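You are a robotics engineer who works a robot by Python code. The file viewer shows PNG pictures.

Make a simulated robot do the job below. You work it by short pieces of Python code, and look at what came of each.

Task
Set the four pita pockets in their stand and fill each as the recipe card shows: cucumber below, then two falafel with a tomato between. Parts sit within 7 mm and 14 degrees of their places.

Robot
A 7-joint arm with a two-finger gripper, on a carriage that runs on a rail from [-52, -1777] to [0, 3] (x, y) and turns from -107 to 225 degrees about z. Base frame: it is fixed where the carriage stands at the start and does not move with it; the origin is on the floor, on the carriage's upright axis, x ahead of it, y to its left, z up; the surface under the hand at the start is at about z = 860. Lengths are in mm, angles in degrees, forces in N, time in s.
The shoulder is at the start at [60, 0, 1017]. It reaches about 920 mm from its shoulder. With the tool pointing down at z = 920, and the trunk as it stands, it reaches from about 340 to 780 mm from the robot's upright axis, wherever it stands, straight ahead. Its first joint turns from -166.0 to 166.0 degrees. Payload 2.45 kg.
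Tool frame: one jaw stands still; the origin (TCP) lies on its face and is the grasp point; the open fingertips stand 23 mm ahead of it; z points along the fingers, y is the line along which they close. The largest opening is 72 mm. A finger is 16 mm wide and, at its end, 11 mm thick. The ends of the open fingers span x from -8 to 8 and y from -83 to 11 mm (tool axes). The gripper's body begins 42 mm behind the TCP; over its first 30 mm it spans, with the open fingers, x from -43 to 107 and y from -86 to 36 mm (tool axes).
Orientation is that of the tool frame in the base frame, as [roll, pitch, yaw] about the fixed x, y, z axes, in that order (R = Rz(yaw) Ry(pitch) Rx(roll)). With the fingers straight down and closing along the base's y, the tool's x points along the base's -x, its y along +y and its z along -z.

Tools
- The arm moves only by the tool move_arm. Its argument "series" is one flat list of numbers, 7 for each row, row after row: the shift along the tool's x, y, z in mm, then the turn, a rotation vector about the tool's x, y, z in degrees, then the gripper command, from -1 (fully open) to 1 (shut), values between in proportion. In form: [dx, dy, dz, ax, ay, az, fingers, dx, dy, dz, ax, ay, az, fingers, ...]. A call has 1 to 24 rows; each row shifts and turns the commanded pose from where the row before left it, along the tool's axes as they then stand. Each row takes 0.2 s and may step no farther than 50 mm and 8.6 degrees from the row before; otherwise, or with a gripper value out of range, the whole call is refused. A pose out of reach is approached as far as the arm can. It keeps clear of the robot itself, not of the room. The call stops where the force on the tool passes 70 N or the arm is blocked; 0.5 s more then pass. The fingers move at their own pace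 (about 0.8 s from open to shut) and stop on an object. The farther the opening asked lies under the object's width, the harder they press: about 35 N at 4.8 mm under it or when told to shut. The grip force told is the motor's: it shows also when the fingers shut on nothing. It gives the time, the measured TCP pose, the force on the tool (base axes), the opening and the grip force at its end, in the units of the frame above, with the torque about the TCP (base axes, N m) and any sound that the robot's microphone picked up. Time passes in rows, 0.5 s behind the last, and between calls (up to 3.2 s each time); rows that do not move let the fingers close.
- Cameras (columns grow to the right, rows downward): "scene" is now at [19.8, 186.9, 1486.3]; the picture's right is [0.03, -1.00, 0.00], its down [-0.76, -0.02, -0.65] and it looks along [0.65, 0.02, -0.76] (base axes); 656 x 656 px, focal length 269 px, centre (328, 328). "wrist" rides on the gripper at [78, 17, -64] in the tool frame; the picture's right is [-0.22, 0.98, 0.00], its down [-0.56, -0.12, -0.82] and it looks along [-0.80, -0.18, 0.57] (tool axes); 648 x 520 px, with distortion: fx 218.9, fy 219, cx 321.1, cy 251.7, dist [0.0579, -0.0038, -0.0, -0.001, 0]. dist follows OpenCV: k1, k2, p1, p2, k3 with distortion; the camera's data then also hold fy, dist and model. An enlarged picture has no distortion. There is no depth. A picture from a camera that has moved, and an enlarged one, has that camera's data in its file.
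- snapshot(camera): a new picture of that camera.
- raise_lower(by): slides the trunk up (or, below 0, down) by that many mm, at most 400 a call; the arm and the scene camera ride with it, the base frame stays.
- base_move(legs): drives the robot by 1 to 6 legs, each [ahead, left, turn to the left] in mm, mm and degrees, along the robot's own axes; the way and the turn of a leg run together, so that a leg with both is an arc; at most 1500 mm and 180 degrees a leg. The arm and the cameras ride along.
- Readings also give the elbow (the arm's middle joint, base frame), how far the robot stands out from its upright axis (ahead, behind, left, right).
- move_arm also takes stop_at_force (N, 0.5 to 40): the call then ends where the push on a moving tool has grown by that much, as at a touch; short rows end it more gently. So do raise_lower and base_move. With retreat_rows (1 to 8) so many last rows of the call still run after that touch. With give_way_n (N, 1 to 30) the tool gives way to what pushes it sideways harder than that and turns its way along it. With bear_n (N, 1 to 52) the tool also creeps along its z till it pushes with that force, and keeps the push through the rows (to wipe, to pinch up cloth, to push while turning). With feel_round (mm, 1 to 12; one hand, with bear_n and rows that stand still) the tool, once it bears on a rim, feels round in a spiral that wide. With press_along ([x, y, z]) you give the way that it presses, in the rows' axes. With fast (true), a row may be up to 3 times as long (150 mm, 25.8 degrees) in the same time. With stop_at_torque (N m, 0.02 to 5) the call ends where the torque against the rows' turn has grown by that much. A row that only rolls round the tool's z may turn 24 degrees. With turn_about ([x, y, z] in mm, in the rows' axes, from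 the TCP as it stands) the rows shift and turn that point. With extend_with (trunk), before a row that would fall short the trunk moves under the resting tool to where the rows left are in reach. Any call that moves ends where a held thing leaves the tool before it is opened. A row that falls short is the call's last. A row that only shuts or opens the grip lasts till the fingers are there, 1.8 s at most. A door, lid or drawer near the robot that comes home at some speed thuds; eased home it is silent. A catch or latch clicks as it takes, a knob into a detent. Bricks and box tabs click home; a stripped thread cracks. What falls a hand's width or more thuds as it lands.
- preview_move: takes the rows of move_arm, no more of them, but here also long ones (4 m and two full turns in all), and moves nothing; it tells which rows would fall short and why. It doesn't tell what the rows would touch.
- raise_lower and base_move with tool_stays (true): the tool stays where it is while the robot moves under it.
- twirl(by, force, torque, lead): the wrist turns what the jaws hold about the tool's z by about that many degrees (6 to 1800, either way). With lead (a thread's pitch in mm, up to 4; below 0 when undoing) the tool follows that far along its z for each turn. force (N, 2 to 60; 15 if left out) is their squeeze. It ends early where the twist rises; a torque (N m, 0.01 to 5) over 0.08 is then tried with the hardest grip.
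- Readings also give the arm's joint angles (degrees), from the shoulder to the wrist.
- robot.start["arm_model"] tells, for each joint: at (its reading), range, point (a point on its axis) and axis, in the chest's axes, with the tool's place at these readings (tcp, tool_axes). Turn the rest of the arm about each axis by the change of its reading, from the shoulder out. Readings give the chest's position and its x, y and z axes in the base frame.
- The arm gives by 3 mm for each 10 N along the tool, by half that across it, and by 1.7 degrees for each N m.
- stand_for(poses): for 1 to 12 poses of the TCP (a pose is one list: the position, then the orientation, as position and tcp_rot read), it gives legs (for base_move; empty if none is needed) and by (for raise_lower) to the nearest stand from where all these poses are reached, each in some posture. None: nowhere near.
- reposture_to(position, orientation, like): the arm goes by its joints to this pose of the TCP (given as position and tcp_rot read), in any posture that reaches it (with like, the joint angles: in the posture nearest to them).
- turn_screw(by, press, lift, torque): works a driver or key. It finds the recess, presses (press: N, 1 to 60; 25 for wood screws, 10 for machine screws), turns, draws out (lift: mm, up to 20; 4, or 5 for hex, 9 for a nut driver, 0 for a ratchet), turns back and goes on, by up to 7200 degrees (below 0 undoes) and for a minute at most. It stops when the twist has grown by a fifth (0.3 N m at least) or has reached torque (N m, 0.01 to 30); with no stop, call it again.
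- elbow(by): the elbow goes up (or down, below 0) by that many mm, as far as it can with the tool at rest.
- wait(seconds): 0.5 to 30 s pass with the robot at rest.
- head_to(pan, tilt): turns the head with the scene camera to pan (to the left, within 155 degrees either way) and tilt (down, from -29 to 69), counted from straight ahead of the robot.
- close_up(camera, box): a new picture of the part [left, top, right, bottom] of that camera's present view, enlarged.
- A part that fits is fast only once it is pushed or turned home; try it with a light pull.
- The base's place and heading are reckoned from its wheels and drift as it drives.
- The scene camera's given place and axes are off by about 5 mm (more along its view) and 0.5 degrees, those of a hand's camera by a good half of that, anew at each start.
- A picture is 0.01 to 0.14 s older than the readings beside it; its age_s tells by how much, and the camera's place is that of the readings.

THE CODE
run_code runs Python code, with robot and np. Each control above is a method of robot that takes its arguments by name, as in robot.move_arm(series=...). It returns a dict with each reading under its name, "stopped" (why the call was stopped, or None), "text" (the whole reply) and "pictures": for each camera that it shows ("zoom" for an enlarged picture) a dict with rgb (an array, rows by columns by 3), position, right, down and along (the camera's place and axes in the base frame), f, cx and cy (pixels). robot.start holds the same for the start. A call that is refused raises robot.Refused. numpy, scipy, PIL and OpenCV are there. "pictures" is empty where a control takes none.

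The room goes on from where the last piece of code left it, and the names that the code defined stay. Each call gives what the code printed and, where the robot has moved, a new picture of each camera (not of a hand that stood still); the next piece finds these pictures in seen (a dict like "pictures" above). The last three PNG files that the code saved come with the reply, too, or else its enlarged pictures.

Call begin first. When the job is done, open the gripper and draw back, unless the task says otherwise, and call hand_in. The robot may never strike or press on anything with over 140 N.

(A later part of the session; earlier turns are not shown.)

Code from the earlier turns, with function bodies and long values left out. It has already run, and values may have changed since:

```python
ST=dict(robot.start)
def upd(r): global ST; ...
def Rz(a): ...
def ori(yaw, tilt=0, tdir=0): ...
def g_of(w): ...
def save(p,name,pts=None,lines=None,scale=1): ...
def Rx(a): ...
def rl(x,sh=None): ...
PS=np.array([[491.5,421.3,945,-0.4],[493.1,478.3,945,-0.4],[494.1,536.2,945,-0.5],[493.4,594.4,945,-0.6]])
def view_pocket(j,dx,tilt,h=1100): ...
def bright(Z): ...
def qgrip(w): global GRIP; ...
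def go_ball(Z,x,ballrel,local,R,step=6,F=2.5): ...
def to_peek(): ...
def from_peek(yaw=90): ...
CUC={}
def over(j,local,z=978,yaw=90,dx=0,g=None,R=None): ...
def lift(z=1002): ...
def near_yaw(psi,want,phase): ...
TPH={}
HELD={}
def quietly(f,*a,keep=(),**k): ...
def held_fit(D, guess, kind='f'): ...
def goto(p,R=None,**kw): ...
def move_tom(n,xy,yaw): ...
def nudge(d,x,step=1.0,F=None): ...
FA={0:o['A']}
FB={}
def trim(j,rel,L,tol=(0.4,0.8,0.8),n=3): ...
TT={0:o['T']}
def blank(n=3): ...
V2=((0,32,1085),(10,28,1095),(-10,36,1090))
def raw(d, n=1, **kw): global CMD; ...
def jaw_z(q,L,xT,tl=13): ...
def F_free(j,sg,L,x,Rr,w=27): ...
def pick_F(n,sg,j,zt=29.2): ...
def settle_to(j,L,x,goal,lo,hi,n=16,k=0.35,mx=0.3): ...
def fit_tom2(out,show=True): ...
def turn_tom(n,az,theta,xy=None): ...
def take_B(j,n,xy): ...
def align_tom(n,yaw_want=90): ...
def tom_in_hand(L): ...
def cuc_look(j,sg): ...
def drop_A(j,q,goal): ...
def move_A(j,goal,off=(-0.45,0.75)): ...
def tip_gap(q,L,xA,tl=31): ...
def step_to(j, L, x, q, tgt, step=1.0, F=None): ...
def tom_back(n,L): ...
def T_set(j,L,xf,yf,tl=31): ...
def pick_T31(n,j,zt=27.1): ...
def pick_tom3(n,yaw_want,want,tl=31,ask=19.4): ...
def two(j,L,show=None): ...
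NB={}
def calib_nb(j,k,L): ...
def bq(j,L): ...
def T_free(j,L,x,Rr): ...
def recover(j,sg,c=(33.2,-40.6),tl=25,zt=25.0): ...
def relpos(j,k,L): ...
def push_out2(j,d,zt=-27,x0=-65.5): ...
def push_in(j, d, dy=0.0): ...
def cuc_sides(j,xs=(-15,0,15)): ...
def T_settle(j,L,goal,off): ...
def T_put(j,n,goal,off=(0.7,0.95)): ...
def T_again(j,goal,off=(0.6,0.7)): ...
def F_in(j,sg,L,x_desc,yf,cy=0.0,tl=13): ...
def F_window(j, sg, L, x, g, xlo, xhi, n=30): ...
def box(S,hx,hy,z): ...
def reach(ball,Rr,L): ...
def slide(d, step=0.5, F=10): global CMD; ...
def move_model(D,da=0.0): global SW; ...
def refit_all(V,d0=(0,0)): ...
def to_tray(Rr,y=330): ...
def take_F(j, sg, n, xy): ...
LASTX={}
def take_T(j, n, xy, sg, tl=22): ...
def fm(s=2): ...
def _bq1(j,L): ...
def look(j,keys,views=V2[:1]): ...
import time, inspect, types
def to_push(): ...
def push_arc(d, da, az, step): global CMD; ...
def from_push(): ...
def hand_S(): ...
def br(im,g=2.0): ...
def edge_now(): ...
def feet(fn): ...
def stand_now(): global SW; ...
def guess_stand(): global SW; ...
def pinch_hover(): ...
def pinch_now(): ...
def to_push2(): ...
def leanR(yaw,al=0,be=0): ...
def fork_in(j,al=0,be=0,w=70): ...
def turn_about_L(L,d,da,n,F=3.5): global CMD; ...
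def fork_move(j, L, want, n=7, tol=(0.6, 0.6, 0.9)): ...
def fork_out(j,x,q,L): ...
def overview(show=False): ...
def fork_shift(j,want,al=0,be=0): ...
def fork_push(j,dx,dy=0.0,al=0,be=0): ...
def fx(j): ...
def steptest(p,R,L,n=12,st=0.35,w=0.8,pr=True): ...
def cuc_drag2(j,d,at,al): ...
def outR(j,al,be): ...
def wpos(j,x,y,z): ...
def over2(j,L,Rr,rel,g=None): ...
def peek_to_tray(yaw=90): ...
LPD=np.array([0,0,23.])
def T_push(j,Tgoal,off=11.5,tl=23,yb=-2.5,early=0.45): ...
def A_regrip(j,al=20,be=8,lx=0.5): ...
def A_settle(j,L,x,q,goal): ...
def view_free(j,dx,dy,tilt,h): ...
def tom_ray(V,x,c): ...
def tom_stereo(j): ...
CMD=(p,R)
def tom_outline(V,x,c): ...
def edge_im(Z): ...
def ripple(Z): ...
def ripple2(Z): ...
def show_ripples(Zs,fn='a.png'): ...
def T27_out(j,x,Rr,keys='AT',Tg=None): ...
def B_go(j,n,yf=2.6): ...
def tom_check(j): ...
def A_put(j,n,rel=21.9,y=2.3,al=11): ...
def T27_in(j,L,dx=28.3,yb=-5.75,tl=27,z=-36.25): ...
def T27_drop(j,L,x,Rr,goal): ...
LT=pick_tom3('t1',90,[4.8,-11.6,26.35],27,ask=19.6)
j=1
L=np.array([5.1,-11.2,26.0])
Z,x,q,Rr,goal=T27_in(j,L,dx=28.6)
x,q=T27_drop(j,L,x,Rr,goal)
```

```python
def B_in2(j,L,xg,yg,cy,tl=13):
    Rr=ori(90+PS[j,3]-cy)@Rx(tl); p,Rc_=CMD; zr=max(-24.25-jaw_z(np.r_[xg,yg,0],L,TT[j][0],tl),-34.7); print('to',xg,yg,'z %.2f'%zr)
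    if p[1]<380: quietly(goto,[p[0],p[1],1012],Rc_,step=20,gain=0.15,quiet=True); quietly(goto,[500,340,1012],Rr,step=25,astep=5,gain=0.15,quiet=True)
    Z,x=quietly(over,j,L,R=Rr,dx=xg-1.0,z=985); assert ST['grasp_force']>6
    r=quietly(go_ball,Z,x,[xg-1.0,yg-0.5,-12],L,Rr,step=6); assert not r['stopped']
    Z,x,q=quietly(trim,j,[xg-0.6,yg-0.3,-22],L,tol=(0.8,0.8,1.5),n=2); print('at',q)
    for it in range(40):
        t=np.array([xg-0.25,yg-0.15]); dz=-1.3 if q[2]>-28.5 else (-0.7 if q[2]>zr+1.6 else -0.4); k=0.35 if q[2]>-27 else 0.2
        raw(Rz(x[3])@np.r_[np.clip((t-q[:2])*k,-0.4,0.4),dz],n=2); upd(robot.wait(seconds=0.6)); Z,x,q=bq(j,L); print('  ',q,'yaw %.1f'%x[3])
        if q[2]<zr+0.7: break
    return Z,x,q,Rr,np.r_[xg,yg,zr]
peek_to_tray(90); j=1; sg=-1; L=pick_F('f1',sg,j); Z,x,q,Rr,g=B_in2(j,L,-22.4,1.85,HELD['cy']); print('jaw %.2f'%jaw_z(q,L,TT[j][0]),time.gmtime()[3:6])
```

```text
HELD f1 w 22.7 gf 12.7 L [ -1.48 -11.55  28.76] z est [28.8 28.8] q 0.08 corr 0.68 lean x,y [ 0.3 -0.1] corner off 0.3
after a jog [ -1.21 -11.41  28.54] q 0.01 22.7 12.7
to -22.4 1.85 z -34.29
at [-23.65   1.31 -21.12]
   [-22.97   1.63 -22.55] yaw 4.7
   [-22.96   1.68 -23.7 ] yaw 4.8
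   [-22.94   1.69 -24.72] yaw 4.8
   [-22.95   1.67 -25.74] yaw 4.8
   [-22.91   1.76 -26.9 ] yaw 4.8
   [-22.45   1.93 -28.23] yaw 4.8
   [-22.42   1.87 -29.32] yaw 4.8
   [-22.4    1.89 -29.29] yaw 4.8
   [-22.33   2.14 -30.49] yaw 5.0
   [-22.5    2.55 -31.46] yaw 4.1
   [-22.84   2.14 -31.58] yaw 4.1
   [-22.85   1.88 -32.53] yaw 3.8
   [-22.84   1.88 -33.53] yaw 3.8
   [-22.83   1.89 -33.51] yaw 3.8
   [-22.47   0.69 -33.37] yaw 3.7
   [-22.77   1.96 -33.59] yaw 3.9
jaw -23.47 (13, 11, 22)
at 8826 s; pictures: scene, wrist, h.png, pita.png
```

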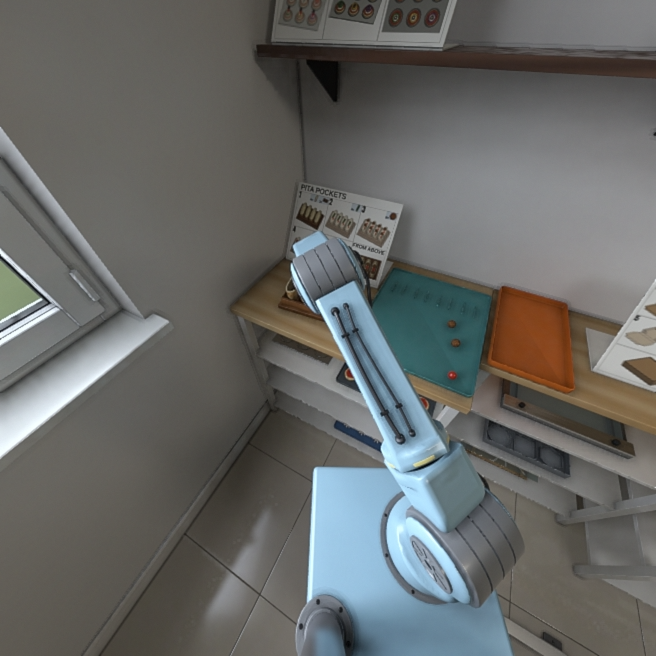

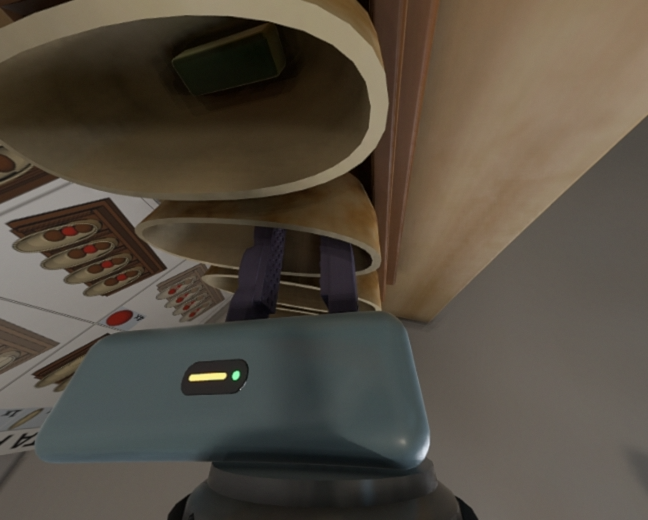

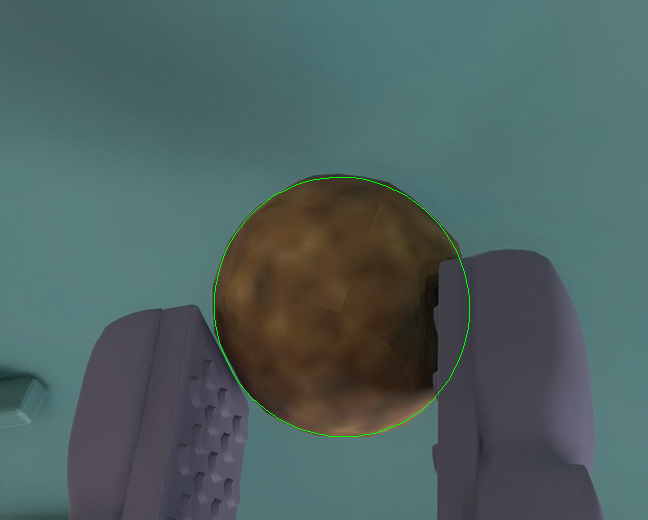

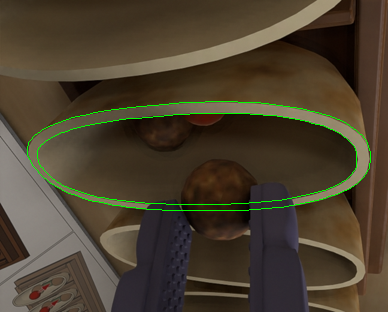

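```python
PS[1,3]=x[3]
def one_step(j,L,x,q,d,n=14):
    q0=q.copy()
    for it in range(n):
        raw(Rz(x[3])@np.array(d,float)); upd(robot.wait(seconds=0.8)); Z,x,q=bq(j,L)
        if np.abs(q-q0).max()>0.22: break
    print(it,q,'yaw %.1f'%x[3],'jaw %.2f'%jaw_z(q,L,TT[j][0]),QUAL); return x,q
x,q=one_step(j,L,x,q,[0,0,-0.15])
if q[0]<-22.6: x,q=one_step(j,L,x,q,[0.08,0.06,0])
blank(3)
```

```text
0 [-23.12   1.56 -34.27] yaw 4.1 jaw -24.06 (229, 0.14538449319523716)
3 [-22.17   1.81 -34.14] yaw 3.8 jaw -24.16 (232, 0.1435289459282825)
at 8832 s; pictures: scene, wrist, z0.png, z1.png, z2.png
```

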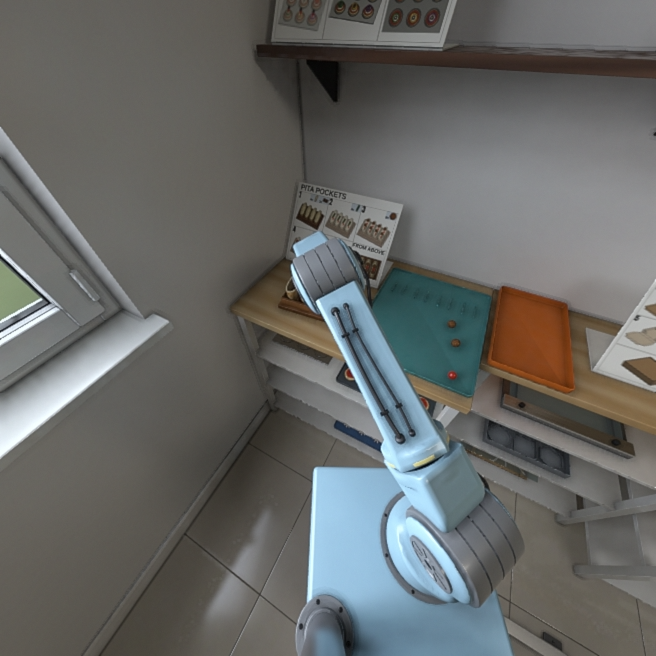

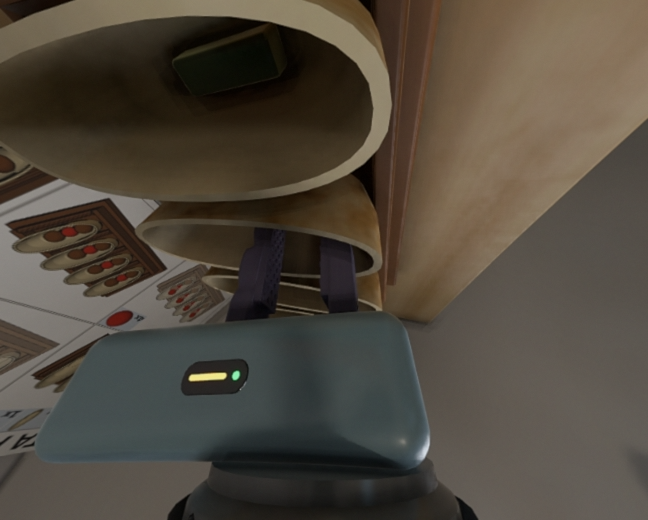

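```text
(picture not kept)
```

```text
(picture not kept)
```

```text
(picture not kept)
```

```python
print(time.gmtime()[3:6],ST['width'],ST['grasp_force'])
Z,x,q=bq(j,L); print(j,q); assert j==1 and ST['grasp_force']>6 and -22.6<q[0]<-22.0 and -34.7<q[2]<-33.5
q=F_free(j,sg,L,x,Rr); FB[j]=np.array([q[0],q[1],0,0]); o=look(j,'ABT',V2[:2]); show_ripples([tom_check(1)],'b.png'); print(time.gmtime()[3:6])
```

```text
(13, 40, 31) 22.7 12.1
1 [-22.18   1.79 -34.13]
released at [-22.19   1.78 -34.27]
pocket 1 A x 22.44 y 2.58 yaw -0 q 0.76 (sd 0.02)  B x -21.87 y 2.58 yaw 1 q 0.86 (sd 0.06)  T x 0.25 y -5.11 yaw 0 q 0.15 (sd 0.12)
(13, 41, 23)
at 8845 s; pictures: scene, wrist, top.png, b.png
```

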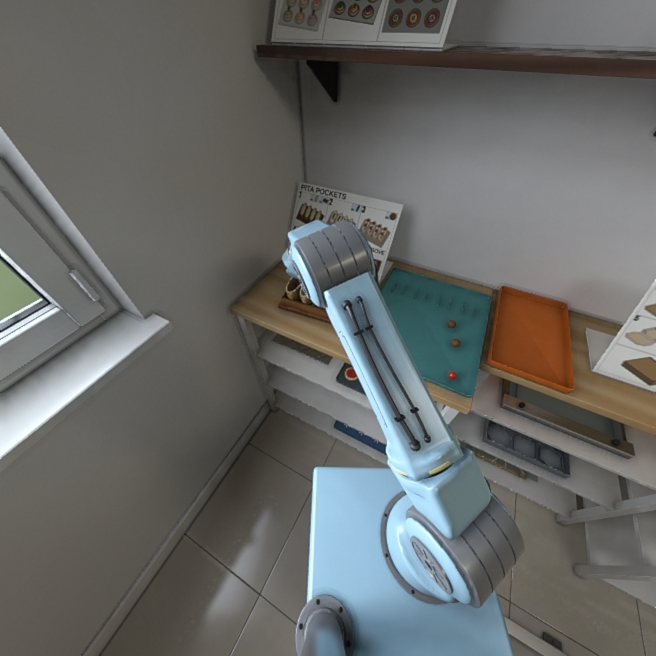

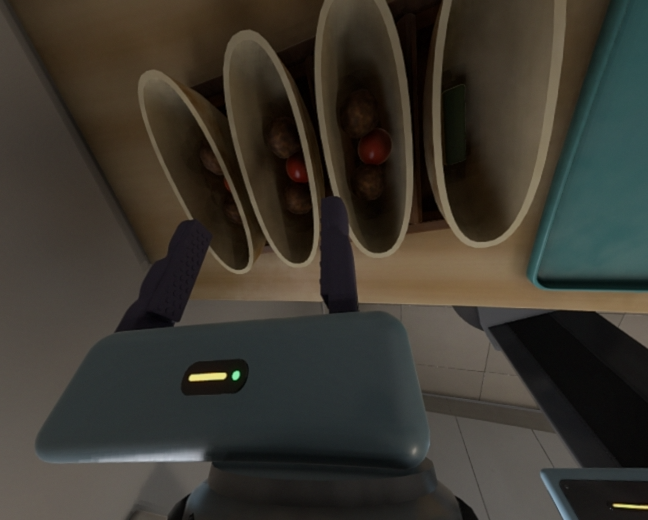

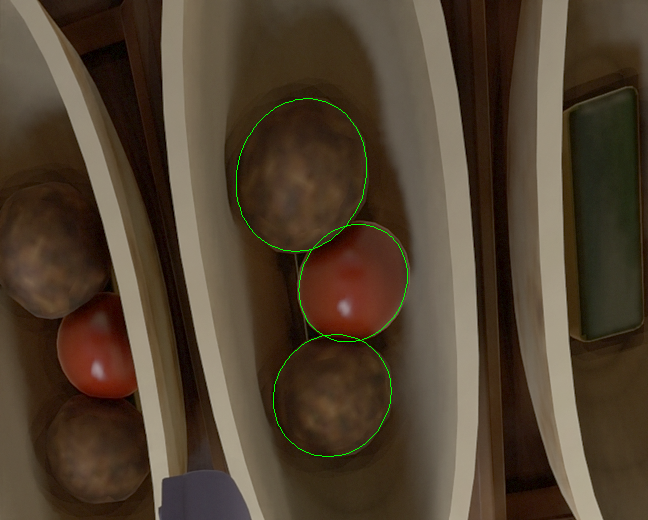

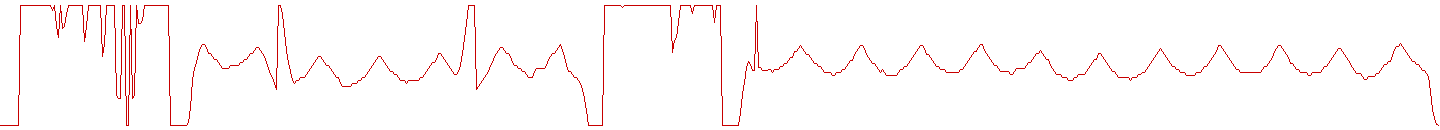

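```python
j=0; Z,x=quietly(view_pocket,j,*V2[0]); PS[j,:2]=x[:2]; PS[j,3]=x[3]; LASTX.clear(); NB.clear()
quietly(from_peek,90); Rr=leanR(PS[j,3],14,0); L=np.array([0,-1,23.])
Z,x=quietly(over,j,L,R=Rr,dx=-18,z=985,g=g_of(2)); r=quietly(go_ball,Z,x,[-13,0,-20],L,Rr,step=6); assert not r['stopped']
Z,x,q=quietly(trim,j,[-8,4.5,-39.5],L,tol=(0.8,0.8,1.2),n=3); y0=x[3]; print(q,y0); after=0
for it in range(16):
    raw(Rz(x[3])@np.array([0,0.55,0])); upd(robot.wait(seconds=0.6)); Z,x,q=bq(j,L); print('  ',q,'dyaw %.1f'%(x[3]-y0),ST['wrist_force'])
    after+=q[1]>7.6
    if x[3]-y0<-1.9 or after>=6 or abs(ST['wrist_force'][1])>2.5: break
nudge([-2,-q[1],3],x,step=1.5); nudge([-6,0,30],x,step=8); quietly(lift); PS[0,3]=x[3]; quietly(to_peek); off=overview(); print(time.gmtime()[3:6]); blank(3)
```

```text
[ -7.58   3.83 -39.22] 5.149072601371371
   [ -7.73   5.05 -39.61] dyaw 0.4 [0.3, 0.5, 0.0]
   [ -8.07   5.91 -39.61] dyaw 0.3 [-0.2, 0.2, -0.3]
   [ -8.06   5.88 -39.56] dyaw 0.3 [-0.9, 0.7, -0.3]
   [ -8.06   5.88 -39.56] dyaw 0.3 [0.1, -0.2, 0.2]
   [ -7.1    6.18 -39.58] dyaw 0.1 [0.2, -0.7, -0.5]
   [ -7.49   7.14 -39.61] dyaw 0.2 [-0.5, -0.6, 0.3]
   [ -7.47   7.1  -39.55] dyaw 0.2 [-1.0, -0.6, 1.2]
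   [ -7.47   7.09 -39.56] dyaw 0.2 [0.2, 1.3, 0.3]
!! weak (229, 0.2624887044758143)
   [ -8.07   5.8  -39.42] dyaw -0.5 [-0.3, -0.3, -0.4]
   [ -7.21   6.92 -39.58] dyaw -4.1 [-0.3, -0.2, -0.7]
stand seen at [572.95 511.6 ] 6
[[-1.18  0.35 -2.21]
 [-0.06  0.46  0.66]
 [-1.17  0.56 -2.71]
 [-1.23  0.63  2.17]]
(13, 44, 22)
at 8876 s; pictures: scene, wrist, z0.png, z1.png, z2.png
```

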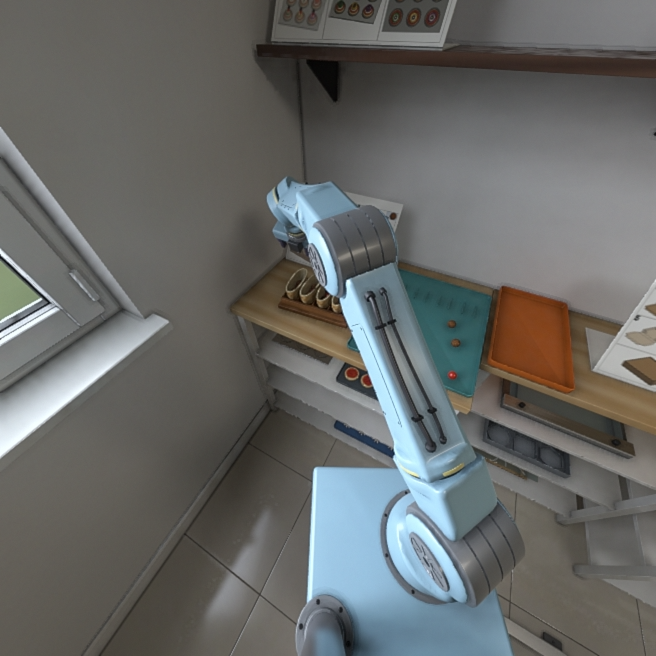

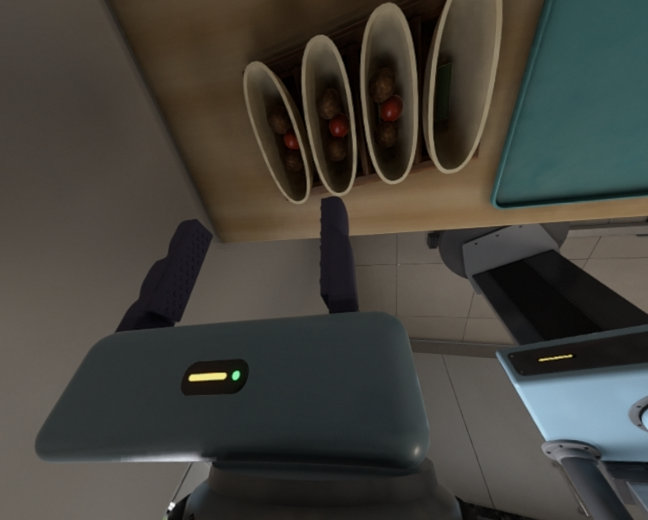

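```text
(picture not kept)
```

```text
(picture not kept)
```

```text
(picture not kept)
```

```python
j=0; ok,L,x,q,goal=A_put(0,'f3',rel=21.9); print(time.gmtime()[3:6])
```

```text
cucumber [-22.57  22.8 ] 0.1125000000003995
HELD f3 w 25.1 gf 19.1 L [  2.39 -12.94  22.32] z est [22.  22.6] q 0.01 corr 0.69 lean x,y [0.1 0. ] corner off 0.4
at [ 18.77   2.39 -24.04]
at [ 20.12   1.79 -32.15] yaw 1.0 
at [ 20.65   3.15 -34.18] yaw 1.0 
   [ 20.65   3.16 -34.18] yaw 1.0
   [ 20.65   3.17 -34.18] yaw 1.0
   [ 20.65   3.16 -34.19] yaw 1.0
   [ 21.54   3.5  -34.15] yaw 1.1
   [ 21.94   2.71 -34.1 ] yaw 1.0
   [ 21.98   2.66 -35.21] yaw 1.1
   [ 21.75   2.96 -34.85] yaw 1.2
True [ 21.75   2.96 -34.85] [0.2 0.3 0.6] 18.8
pocket 0 A x 22.24 y 2.58 yaw -0 q 0.75 (sd 0.02)
cucumber [-0.07 -0.02] A rel 22.29 top-bq [ 0.5  -0.38]
(13, 47, 30)
at 8937 s; pictures: scene, wrist, h.png, pita.png, top.png
```

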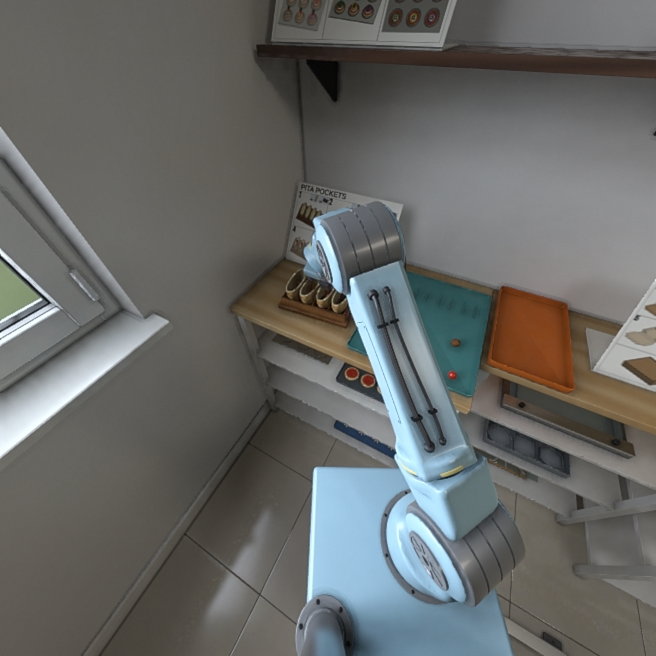

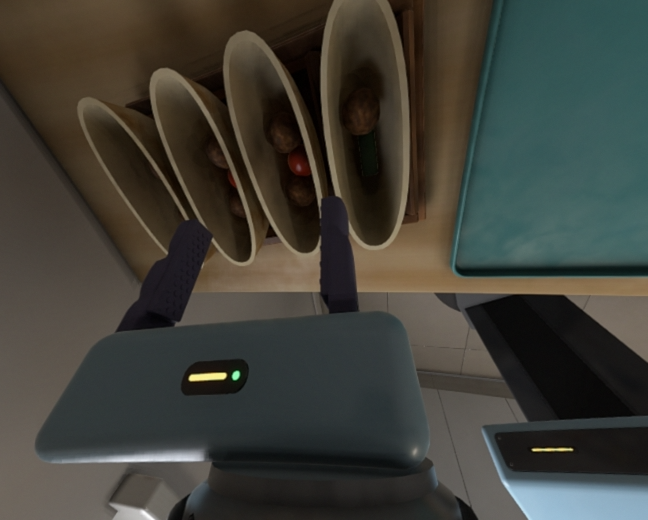

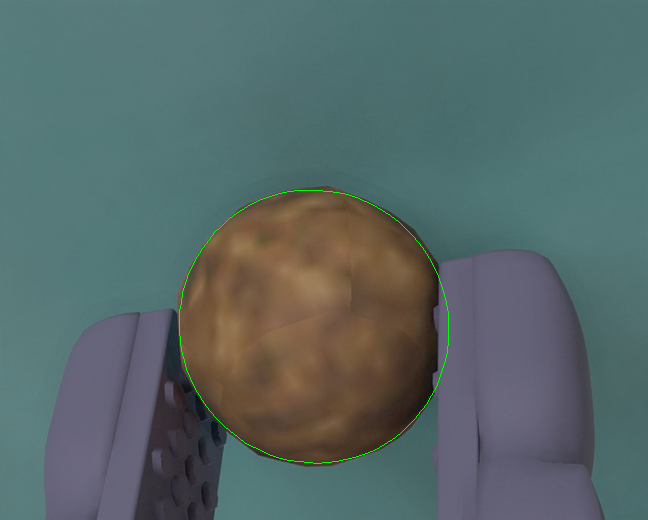

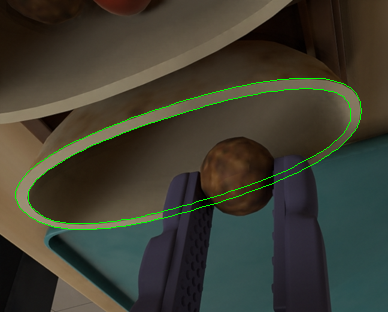

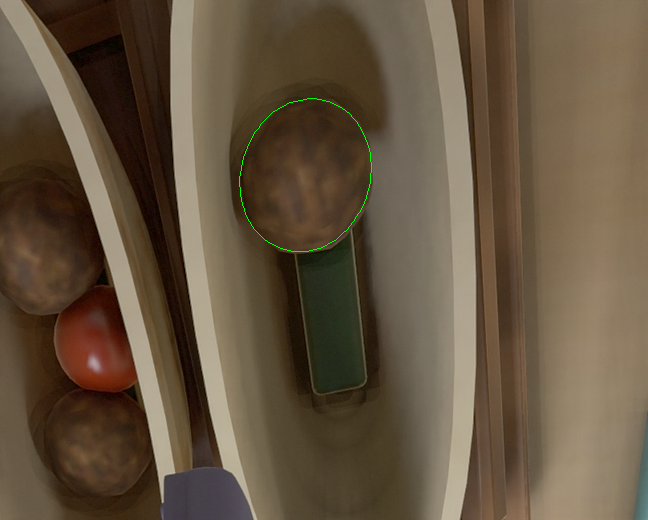

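```python
CUC[0][0]=0.03
peek_to_tray(90); quietly(goto,[520,150,1000],ori(90),gain=0.15,quiet=True)
move_tom('t4',(585,275),near_yaw(TPH['t4'],90,0))
LT=pick_tom3('t4',90,[4.8,-11.6,26.35],27,ask=19.6); print(LT,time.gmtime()[3:6])
Zh,o_,d,X,qq=held_fit(23.0,LT,'t'); save(bright(Zh),'h.png'); print(X,qq); blank(2)
```

```text
ball [465.19  32.69 874.35] D 23.24 q 0.014
ball [464.45  31.68 874.35] D 23.07 q 0.015
ball [466.22  33.43 874.35] D 22.64 q 0.016
at [450.7  32.  896.6] err [-3.32 -1.41  1.25] aerr [-0.    0.2  -0.07] F [0.1, -1.1, 0.9] w 39.8 gf 0.1 stop None J [  13   38  -14  128   25   20 -123]
grip ask 19.3 -> 21.3 gf 18.4 F [-0.3, 0.5, -0.9] None
ball [587.14 274.6  874.35] D 23.12 q 0.011
pre [  5.73 -14.35  31.91] q 0.01
pre [  4.68 -12.91  26.78] q 0.02
pre [  4.21 -11.72  26.21] q 0.01
grip ask 19.6 -> 21.0 gf 14.2 F [0.6, 0.5, 0.4] None
HELD t4 w 21.0 gf 14.3 L [  4.47 -10.94  26.21] [  4.41 -11.03  26.19] q 0.01 0.02
[  4.44 -10.99  26.2 ] (13, 48, 39)
[  4.83 -10.8   25.7 ] 0.006925359088306992
at 8973 s; pictures: scene, wrist, h.png, z0.png, z1.png
```

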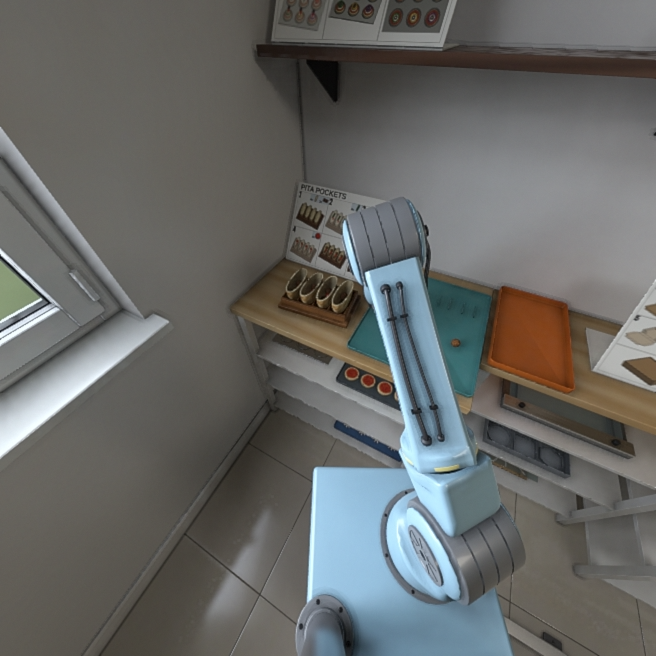

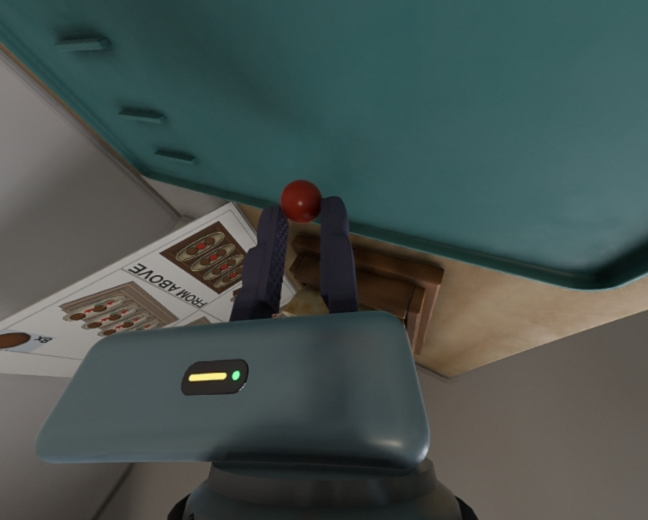

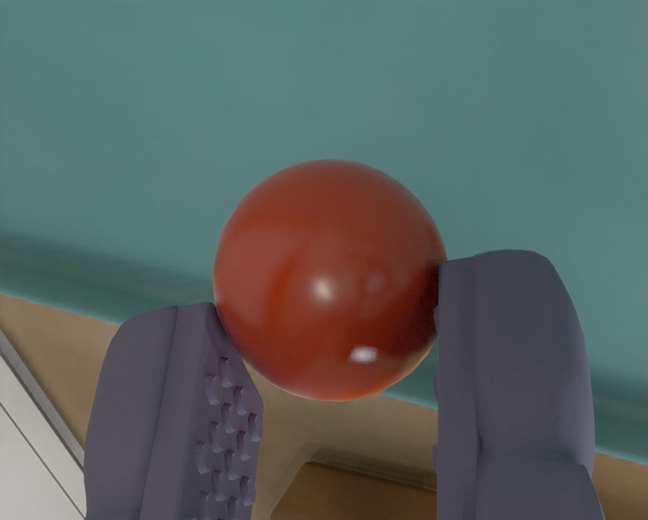

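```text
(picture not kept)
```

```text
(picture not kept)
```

```python
j=0; L=np.array([4.5,-10.95,26.1]); Rr=ori(90+PS[j,3])@Rx(27); xA=FA[j][0]-0.1; goal=np.array([xA-28.3,-5.55,-36.2]); print(goal,tip_gap(goal,L,xA,27)); p,Rc_=CMD; NB.clear(); LASTX.clear()
quietly(goto,[p[0]-10,p[1],1010],Rc_,step=20,gain=0.15,quiet=True); quietly(goto,[520,360,1010],Rr,step=25,astep=5,gain=0.15,quiet=True)
Z,x=quietly(over,j,L,R=Rr,dx=goal[0]-9,z=985); assert ST['grasp_force']>5
r=quietly(go_ball,Z,x,[goal[0]-5,-4.4,-12],L,Rr,step=6); assert not r['stopped']
Z,x,q=quietly(trim,j,[goal[0]-2.5,-5.0,-22],L,tol=(0.8,0.8,1.5),n=2); print('at',q,x[3])
for it in range(30):
    t=np.array([goal[0]-0.15*(q[2]-goal[2]),-5.3]); dz=-1.5 if q[2]>-30.5 else -0.7
    raw(Rz(x[3])@np.r_[np.clip((t-q[:2])*0.3,-0.4,0.4)+[-dz*0.15,0],dz],n=2); upd(robot.wait(seconds=0.6)); Z,x,q=bq(j,L); print('  ',q,'yaw %.1f'%x[3],QUAL[0],round(QUAL[1],2))
    if q[2]<-34.6: break
save(bright(Z),'a.png',lines=rl(x)); print(ST['joint angles'],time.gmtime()[3:6])
```

```text
[ -6.16  -5.55 -36.2 ] 1.4317312789285968
at [ -8.99  -4.45 -22.4 ] 1.119679292681706
   [ -8.44  -5.24 -22.74] yaw 1.2 190 0.15
   [ -7.6   -4.9  -24.11] yaw 1.1 199 0.16
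   [ -8.44  -5.16 -26.19] yaw 1.2 178 0.12
   [ -7.42  -4.99 -27.51] yaw 1.0 181 0.13
   [ -6.85  -4.53 -29.19] yaw 1.3 174 0.15
   [ -6.85  -4.64 -30.2 ] yaw 1.1 175 0.12
   [ -6.54  -4.97 -31.72] yaw 1.3 169 0.12
   [ -6.51  -5.04 -32.76] yaw 1.3 175 0.16
   [ -6.52  -5.32 -33.66] yaw 0.8 166 0.16
   [ -6.52  -5.32 -33.63] yaw 0.8 163 0.14
   [ -6.39  -4.69 -35.  ] yaw 1.2 169 0.18
[-41.2, 55.7, -36.8, 89.8, 20.8, 26.7, -73.4] (13, 50, 40)
at 8995 s; pictures: scene, wrist, pita.png, a.png
```

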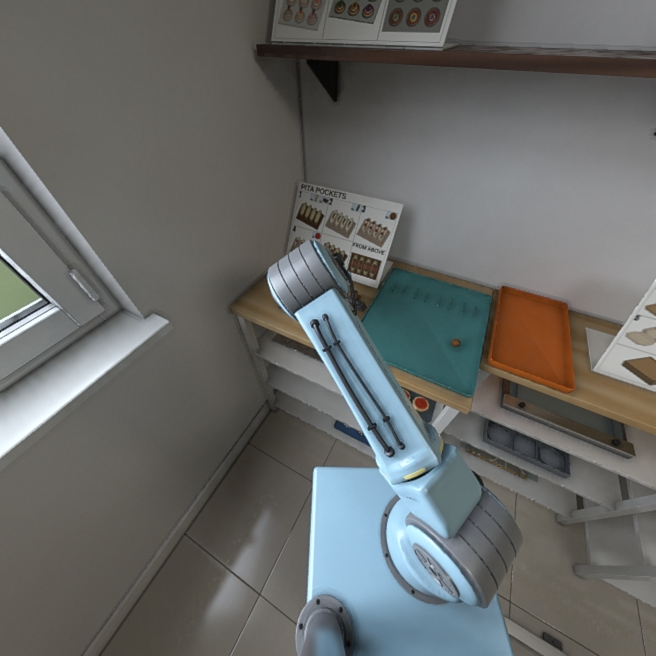

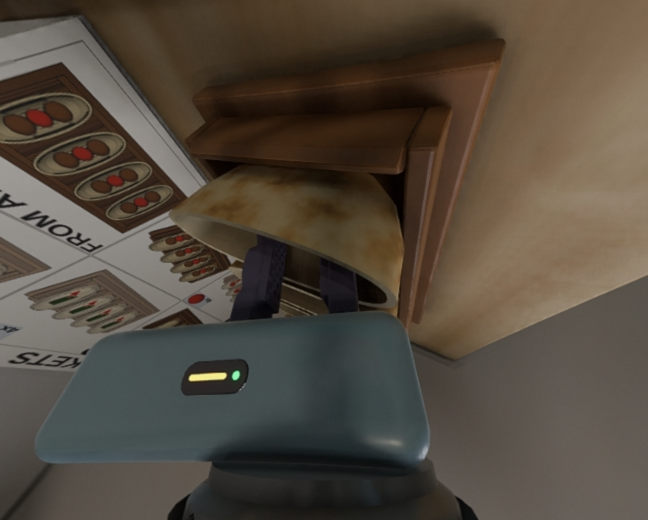

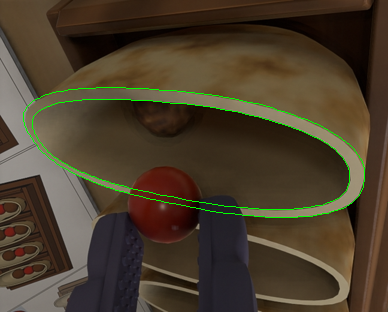

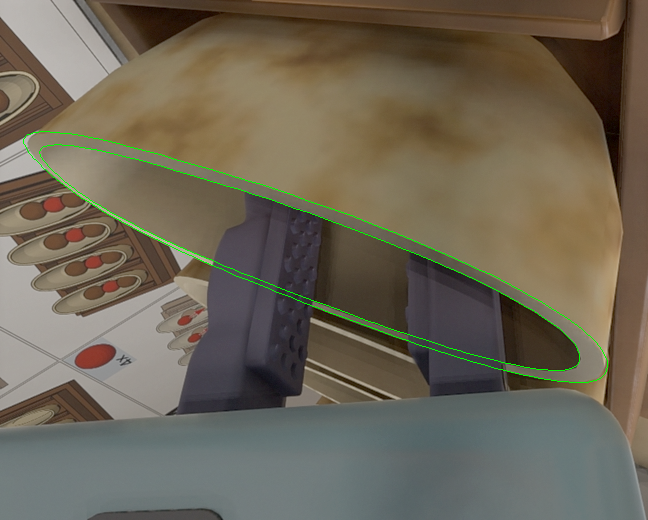

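```python
x,q=T27_drop(j,L,x,Rr,goal); TT[j]=np.array([q[0]-0.6,q[1]+0.6,0,0]); o=T27_out(j,x,Rr); print('top-bq',TT[j][:2]-q[:2],ST['elbow'],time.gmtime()[3:6])
```

```text
[ -6.41  -4.71 -34.99] yaw 1.2
   [ -6.38  -4.64 -34.98] yaw 1.3
   [ -6.38  -4.7  -34.95] yaw 1.2
   [ -5.99  -5.92 -35.9 ] yaw 1.1
True [ -5.99  -5.92 -35.9 ] gap 1.62
released at [ -5.99  -6.03 -35.83]
pocket 0 A x 22.26 y 2.56 yaw -0 q 0.74 (sd 0.02)  T x -6.61 y -5.65 yaw 0 q 0.14 (sd 0.03)
cucumber -5.32
top-bq [-0.63  0.27] [225.6, 293.7, 1334.2] (13, 52, 12)
at 9011 s; pictures: scene, wrist, top.png, b.png
```

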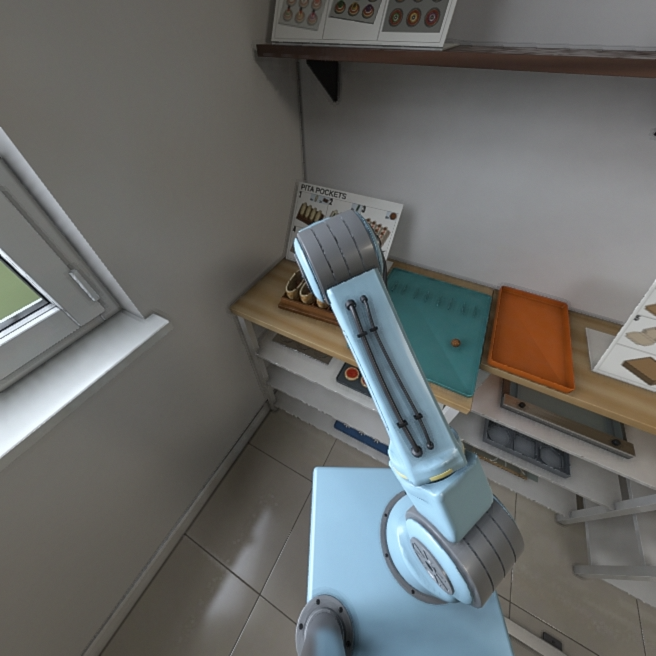

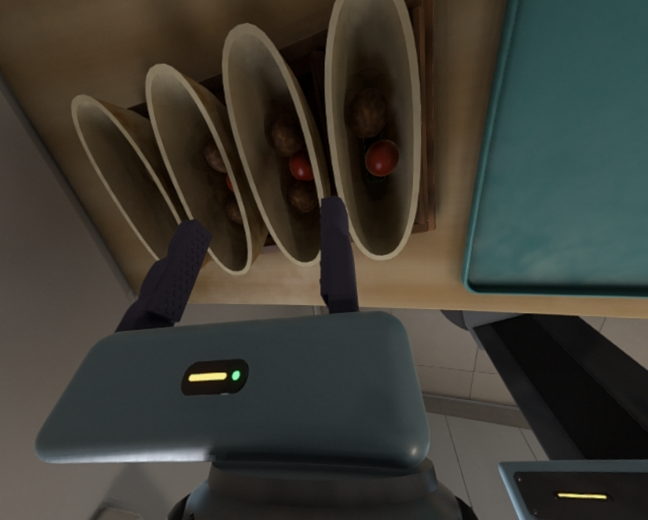

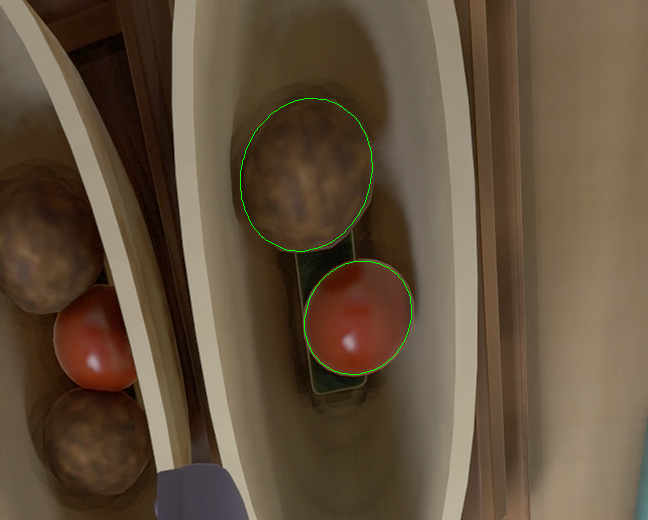

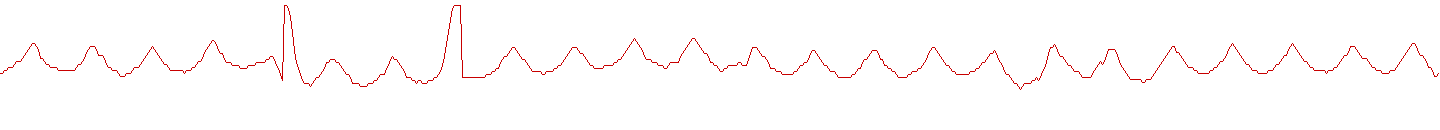

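```python
def T_push2(j,Tgoal,off=12.25,tl=23,yb=-2.3,drift=0.0,early=0.45):
    Rr=ori(90+PS[j,3])@Rx(tl); x0=TT[j][0]-12.25-1.2; xe=Tgoal-off-early
    Z,x=quietly(over,j,LPD,R=Rr,dx=x0-7,z=985,g=g_of(50))
    r=quietly(go_ball,Z,x,[x0-4,yb+0.8,-12],LPD,Rr,step=6); assert not r['stopped']
    Z,x,q=quietly(trim,j,[x0-2.0,yb+0.5,-24],LPD,tol=(0.8,0.8,1.5),n=2); print('at',q)
    for it in range(20):
        t=np.array([x0-0.1*(q[2]+37.5),yb]); dz=-2.0 if q[2]>-32.5 else -0.9
        raw(Rz(x[3])@np.r_[np.clip((t-q[:2])*0.3,-0.4,0.4)+[-dz*0.1,0],dz],n=2); upd(robot.wait(seconds=0.6)); Z,x,q=bq(j,LPD)
        if q[2]<-36.6: break
    print('down',q,'yaw %.1f'%x[3]); mx=-99
    for it in range(45):
        Z,x,q=bq(j,LPD); mx=max(mx,q[0]); print('  ',q,'yaw %.1f'%x[3],QUAL[0])
        if q[0]>=xe: break
        far=xe-q[0]; yt=yb+drift*np.clip((q[0]-x0)/(xe-x0),0,1); d=np.r_[0.45 if far>2.0 else 0.17,np.clip((np.array([yt,-37.5])-q[1:])*0.2,-0.12,0.15)]
        raw(Rz(x[3])@d); upd(robot.wait(seconds=0.8))
    raw(Rz(x[3])@np.array([-1.2,0,0]),n=2); o=T27_out(j,x,Rr); print('pad at %.2f  T-pad %.2f  A-T %.2f'%(mx,TT[j][0]-mx,FA[j][0]-TT[j][0])); return mx
quietly(from_peek,90); mx=T_push2(0,-1.3,drift=1.2); print(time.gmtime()[3:6])
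```

```text
at [-22.18  -1.72 -23.59]
down [-19.6   -2.09 -37.08] yaw 1.1
   [-19.6   -2.1  -37.08] yaw 1.1 169
   [-19.6   -2.01 -37.09] yaw 1.2 170
   [-19.62  -2.01 -37.07] yaw 1.2 171
   [-18.29  -2.61 -37.06] yaw 1.1 170
   [-18.26  -2.59 -38.15] yaw 1.1 169
   [-17.32  -2.23 -38.1 ] yaw 1.1 170
   [-17.33  -2.28 -37.08] yaw 1.0 180
   [-17.31  -2.28 -37.07] yaw 1.0 180
   [-16.42  -1.96 -38.07] yaw 0.9 176
   [-16.41  -2.1  -36.98] yaw 0.9 170
   [-15.45  -1.5  -37.11] yaw 1.0 181
   [-15.45  -1.46 -37.11] yaw 1.0 184
   [-15.46  -1.44 -37.1 ] yaw 1.0 179
   [-14.07  -1.87 -37.19] yaw 1.2 194
   [-14.06  -1.84 -37.2 ] yaw 1.2 193
   [-14.07  -1.86 -37.19] yaw 1.2 193
   [-14.22  -1.55 -37.67] yaw 1.2 194
   [-14.21  -1.52 -37.7 ] yaw 1.2 198
   [-14.2   -1.53 -37.68] yaw 1.2 196
   [-14.2   -1.52 -37.7 ] yaw 1.2 198
   [-14.21  -1.53 -37.69] yaw 1.2 195
   [-14.2   -1.52 -37.68] yaw 1.2 197
   [-13.27  -0.84 -37.79] yaw 1.4 195
pocket 0 A x 22.29 y 2.55 yaw -0 q 0.74 (sd 0.02)  T x -1.32 y -5.20 yaw 0 q 0.11 (sd 0.08)
cucumber -0.32
pad at -13.27  T-pad 11.94  A-T 23.61
(13, 57, 9)
at 9070 s; pictures: scene, wrist, pita.png, top.png, b.png
```

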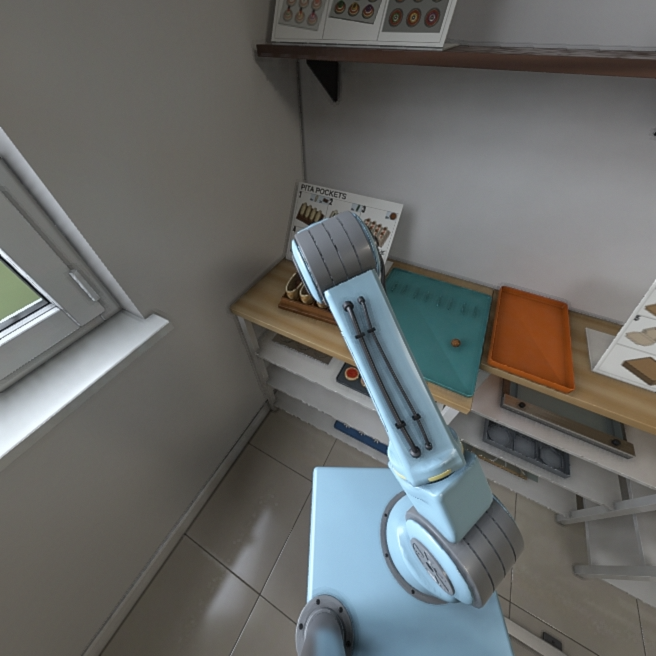

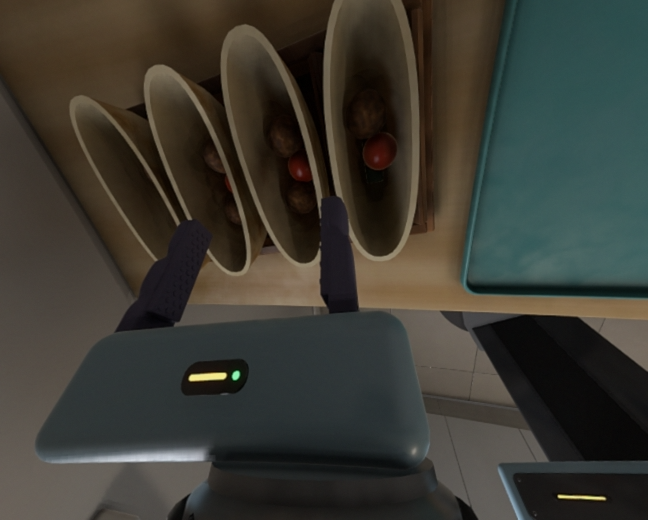

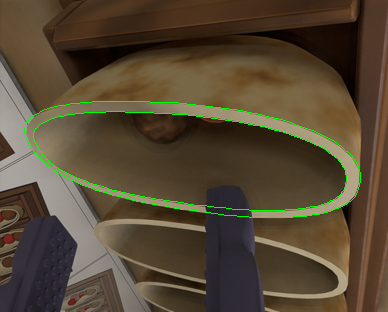

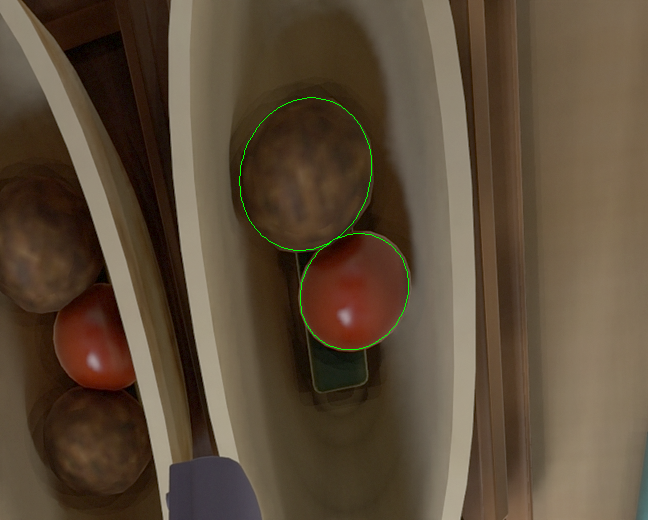

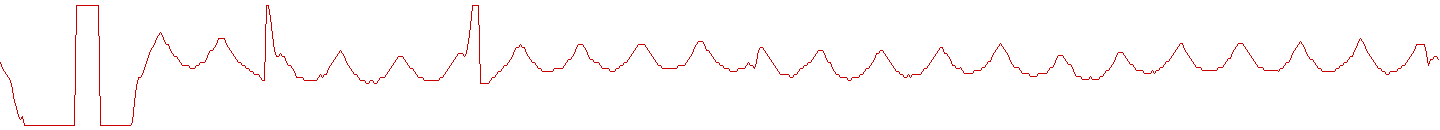

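```python
quietly(from_peek,90); mx=T_push2(0,-0.1,off=11.95,yb=-1.8); print(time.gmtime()[3:6])
```

```text
at [-17.7   -1.43 -23.46]
down [-14.68  -0.97 -36.96] yaw 1.5
   [-14.68  -1.   -36.94] yaw 1.5 194
   [-14.65  -1.04 -36.96] yaw 1.5 197
   [-14.68  -1.   -36.94] yaw 1.5 194
   [-13.8   -0.95 -36.81] yaw 0.9 194
   [-13.4   -2.   -36.74] yaw 0.9 199
   [-13.38  -1.96 -36.78] yaw 1.0 197
   [-13.39  -1.99 -36.77] yaw 1.0 195
   [-13.39  -2.03 -36.74] yaw 0.9 195
   [-12.49  -1.52 -36.8 ] yaw 1.1 195
pocket 0 A x 22.31 y 2.53 yaw -0 q 0.73 (sd 0.02)  T x -0.52 y -5.18 yaw 0 q 0.11 (sd 0.04)
cucumber -0.32
pad at -12.49  T-pad 11.97  A-T 22.83
(14, 0, 19)
at 9112 s; pictures: scene, wrist, pita.png, top.png, b.png
```

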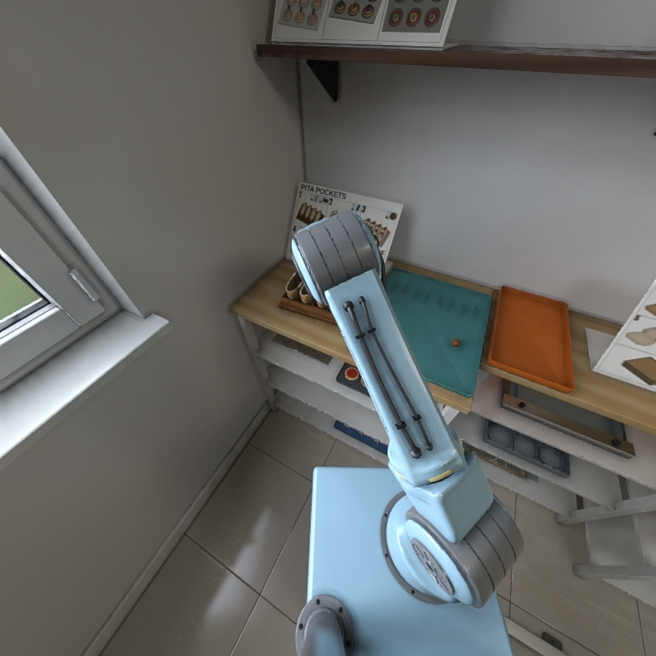

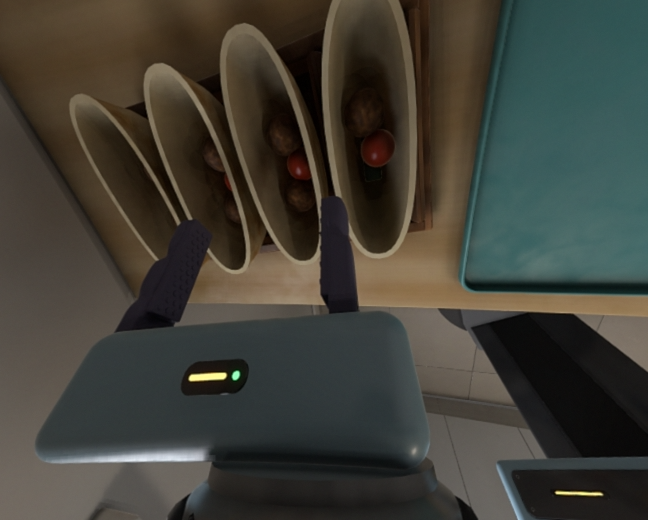

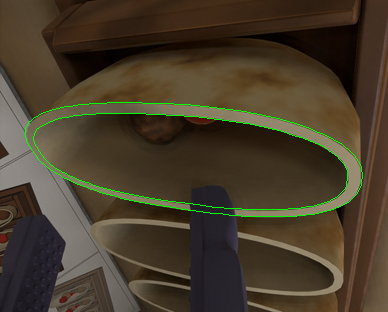

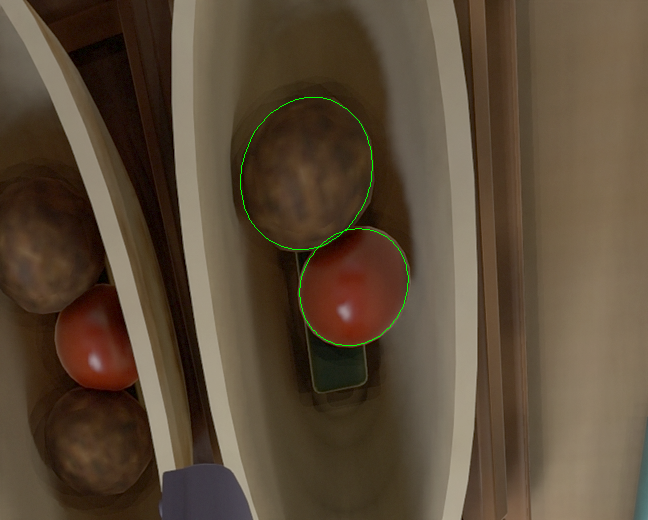

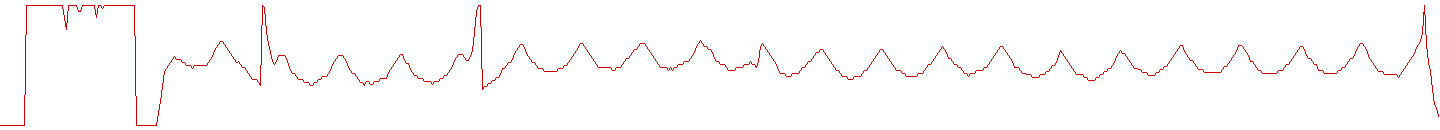

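```python
peek_to_tray(90); j=0; sg=-1; L=pick_F('f7',sg,j); Z,x,q,Rr,g=B_in2(j,L,-22.55,1.8,HELD['cy']); print(L,'jaw %.2f'%jaw_z(q,L,TT[j][0]),QUAL,ST['joint angles'],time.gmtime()[3:6]); save(bright(Z),'a.png',lines=rl(x))
```

```text
HELD f7 w 23.3 gf 15.1 L [ -2.6  -11.9   29.14] z est [29.1 29.1] q 0.06 corr 0.71 lean x,y [ 1.7 -1.5] corner off -0.7
after a jog [ -2.28 -11.75  28.85] q 0.01 23.3 15.0
to -22.55 1.8 z -34.49
at [-23.81   1.1  -21.88]
   [-23.39   1.37 -22.73] yaw 1.1
   [-22.42   1.99 -24.31] yaw 1.2
   [-22.43   2.02 -25.38] yaw 1.1
   [-22.78   1.65 -27.16] yaw 1.4
   [-23.77   0.95 -27.98] yaw 1.0
   [-23.25   1.22 -29.48] yaw 1.2
   [-23.37   1.53 -30.02] yaw 1.2
   [-22.36   2.29 -31.25] yaw 1.3
   [-22.47   1.94 -32.09] yaw 1.1
   [-22.38   2.14 -33.19] yaw 1.1
   [-22.39   2.19 -33.18] yaw 1.1
   [-22.39   2.18 -33.17] yaw 1.1
   [-23.36   1.63 -34.15] yaw 1.2
[ -2.44 -11.82  28.99] jaw -23.71 (200, 0.16327582066076646) [-37.3, 55.0, -34.9, 84.3, 19.2, 46.1, -84.4] (14, 3, 25)
at 9157 s; pictures: scene, wrist, h.png, pita.png, a.png
```

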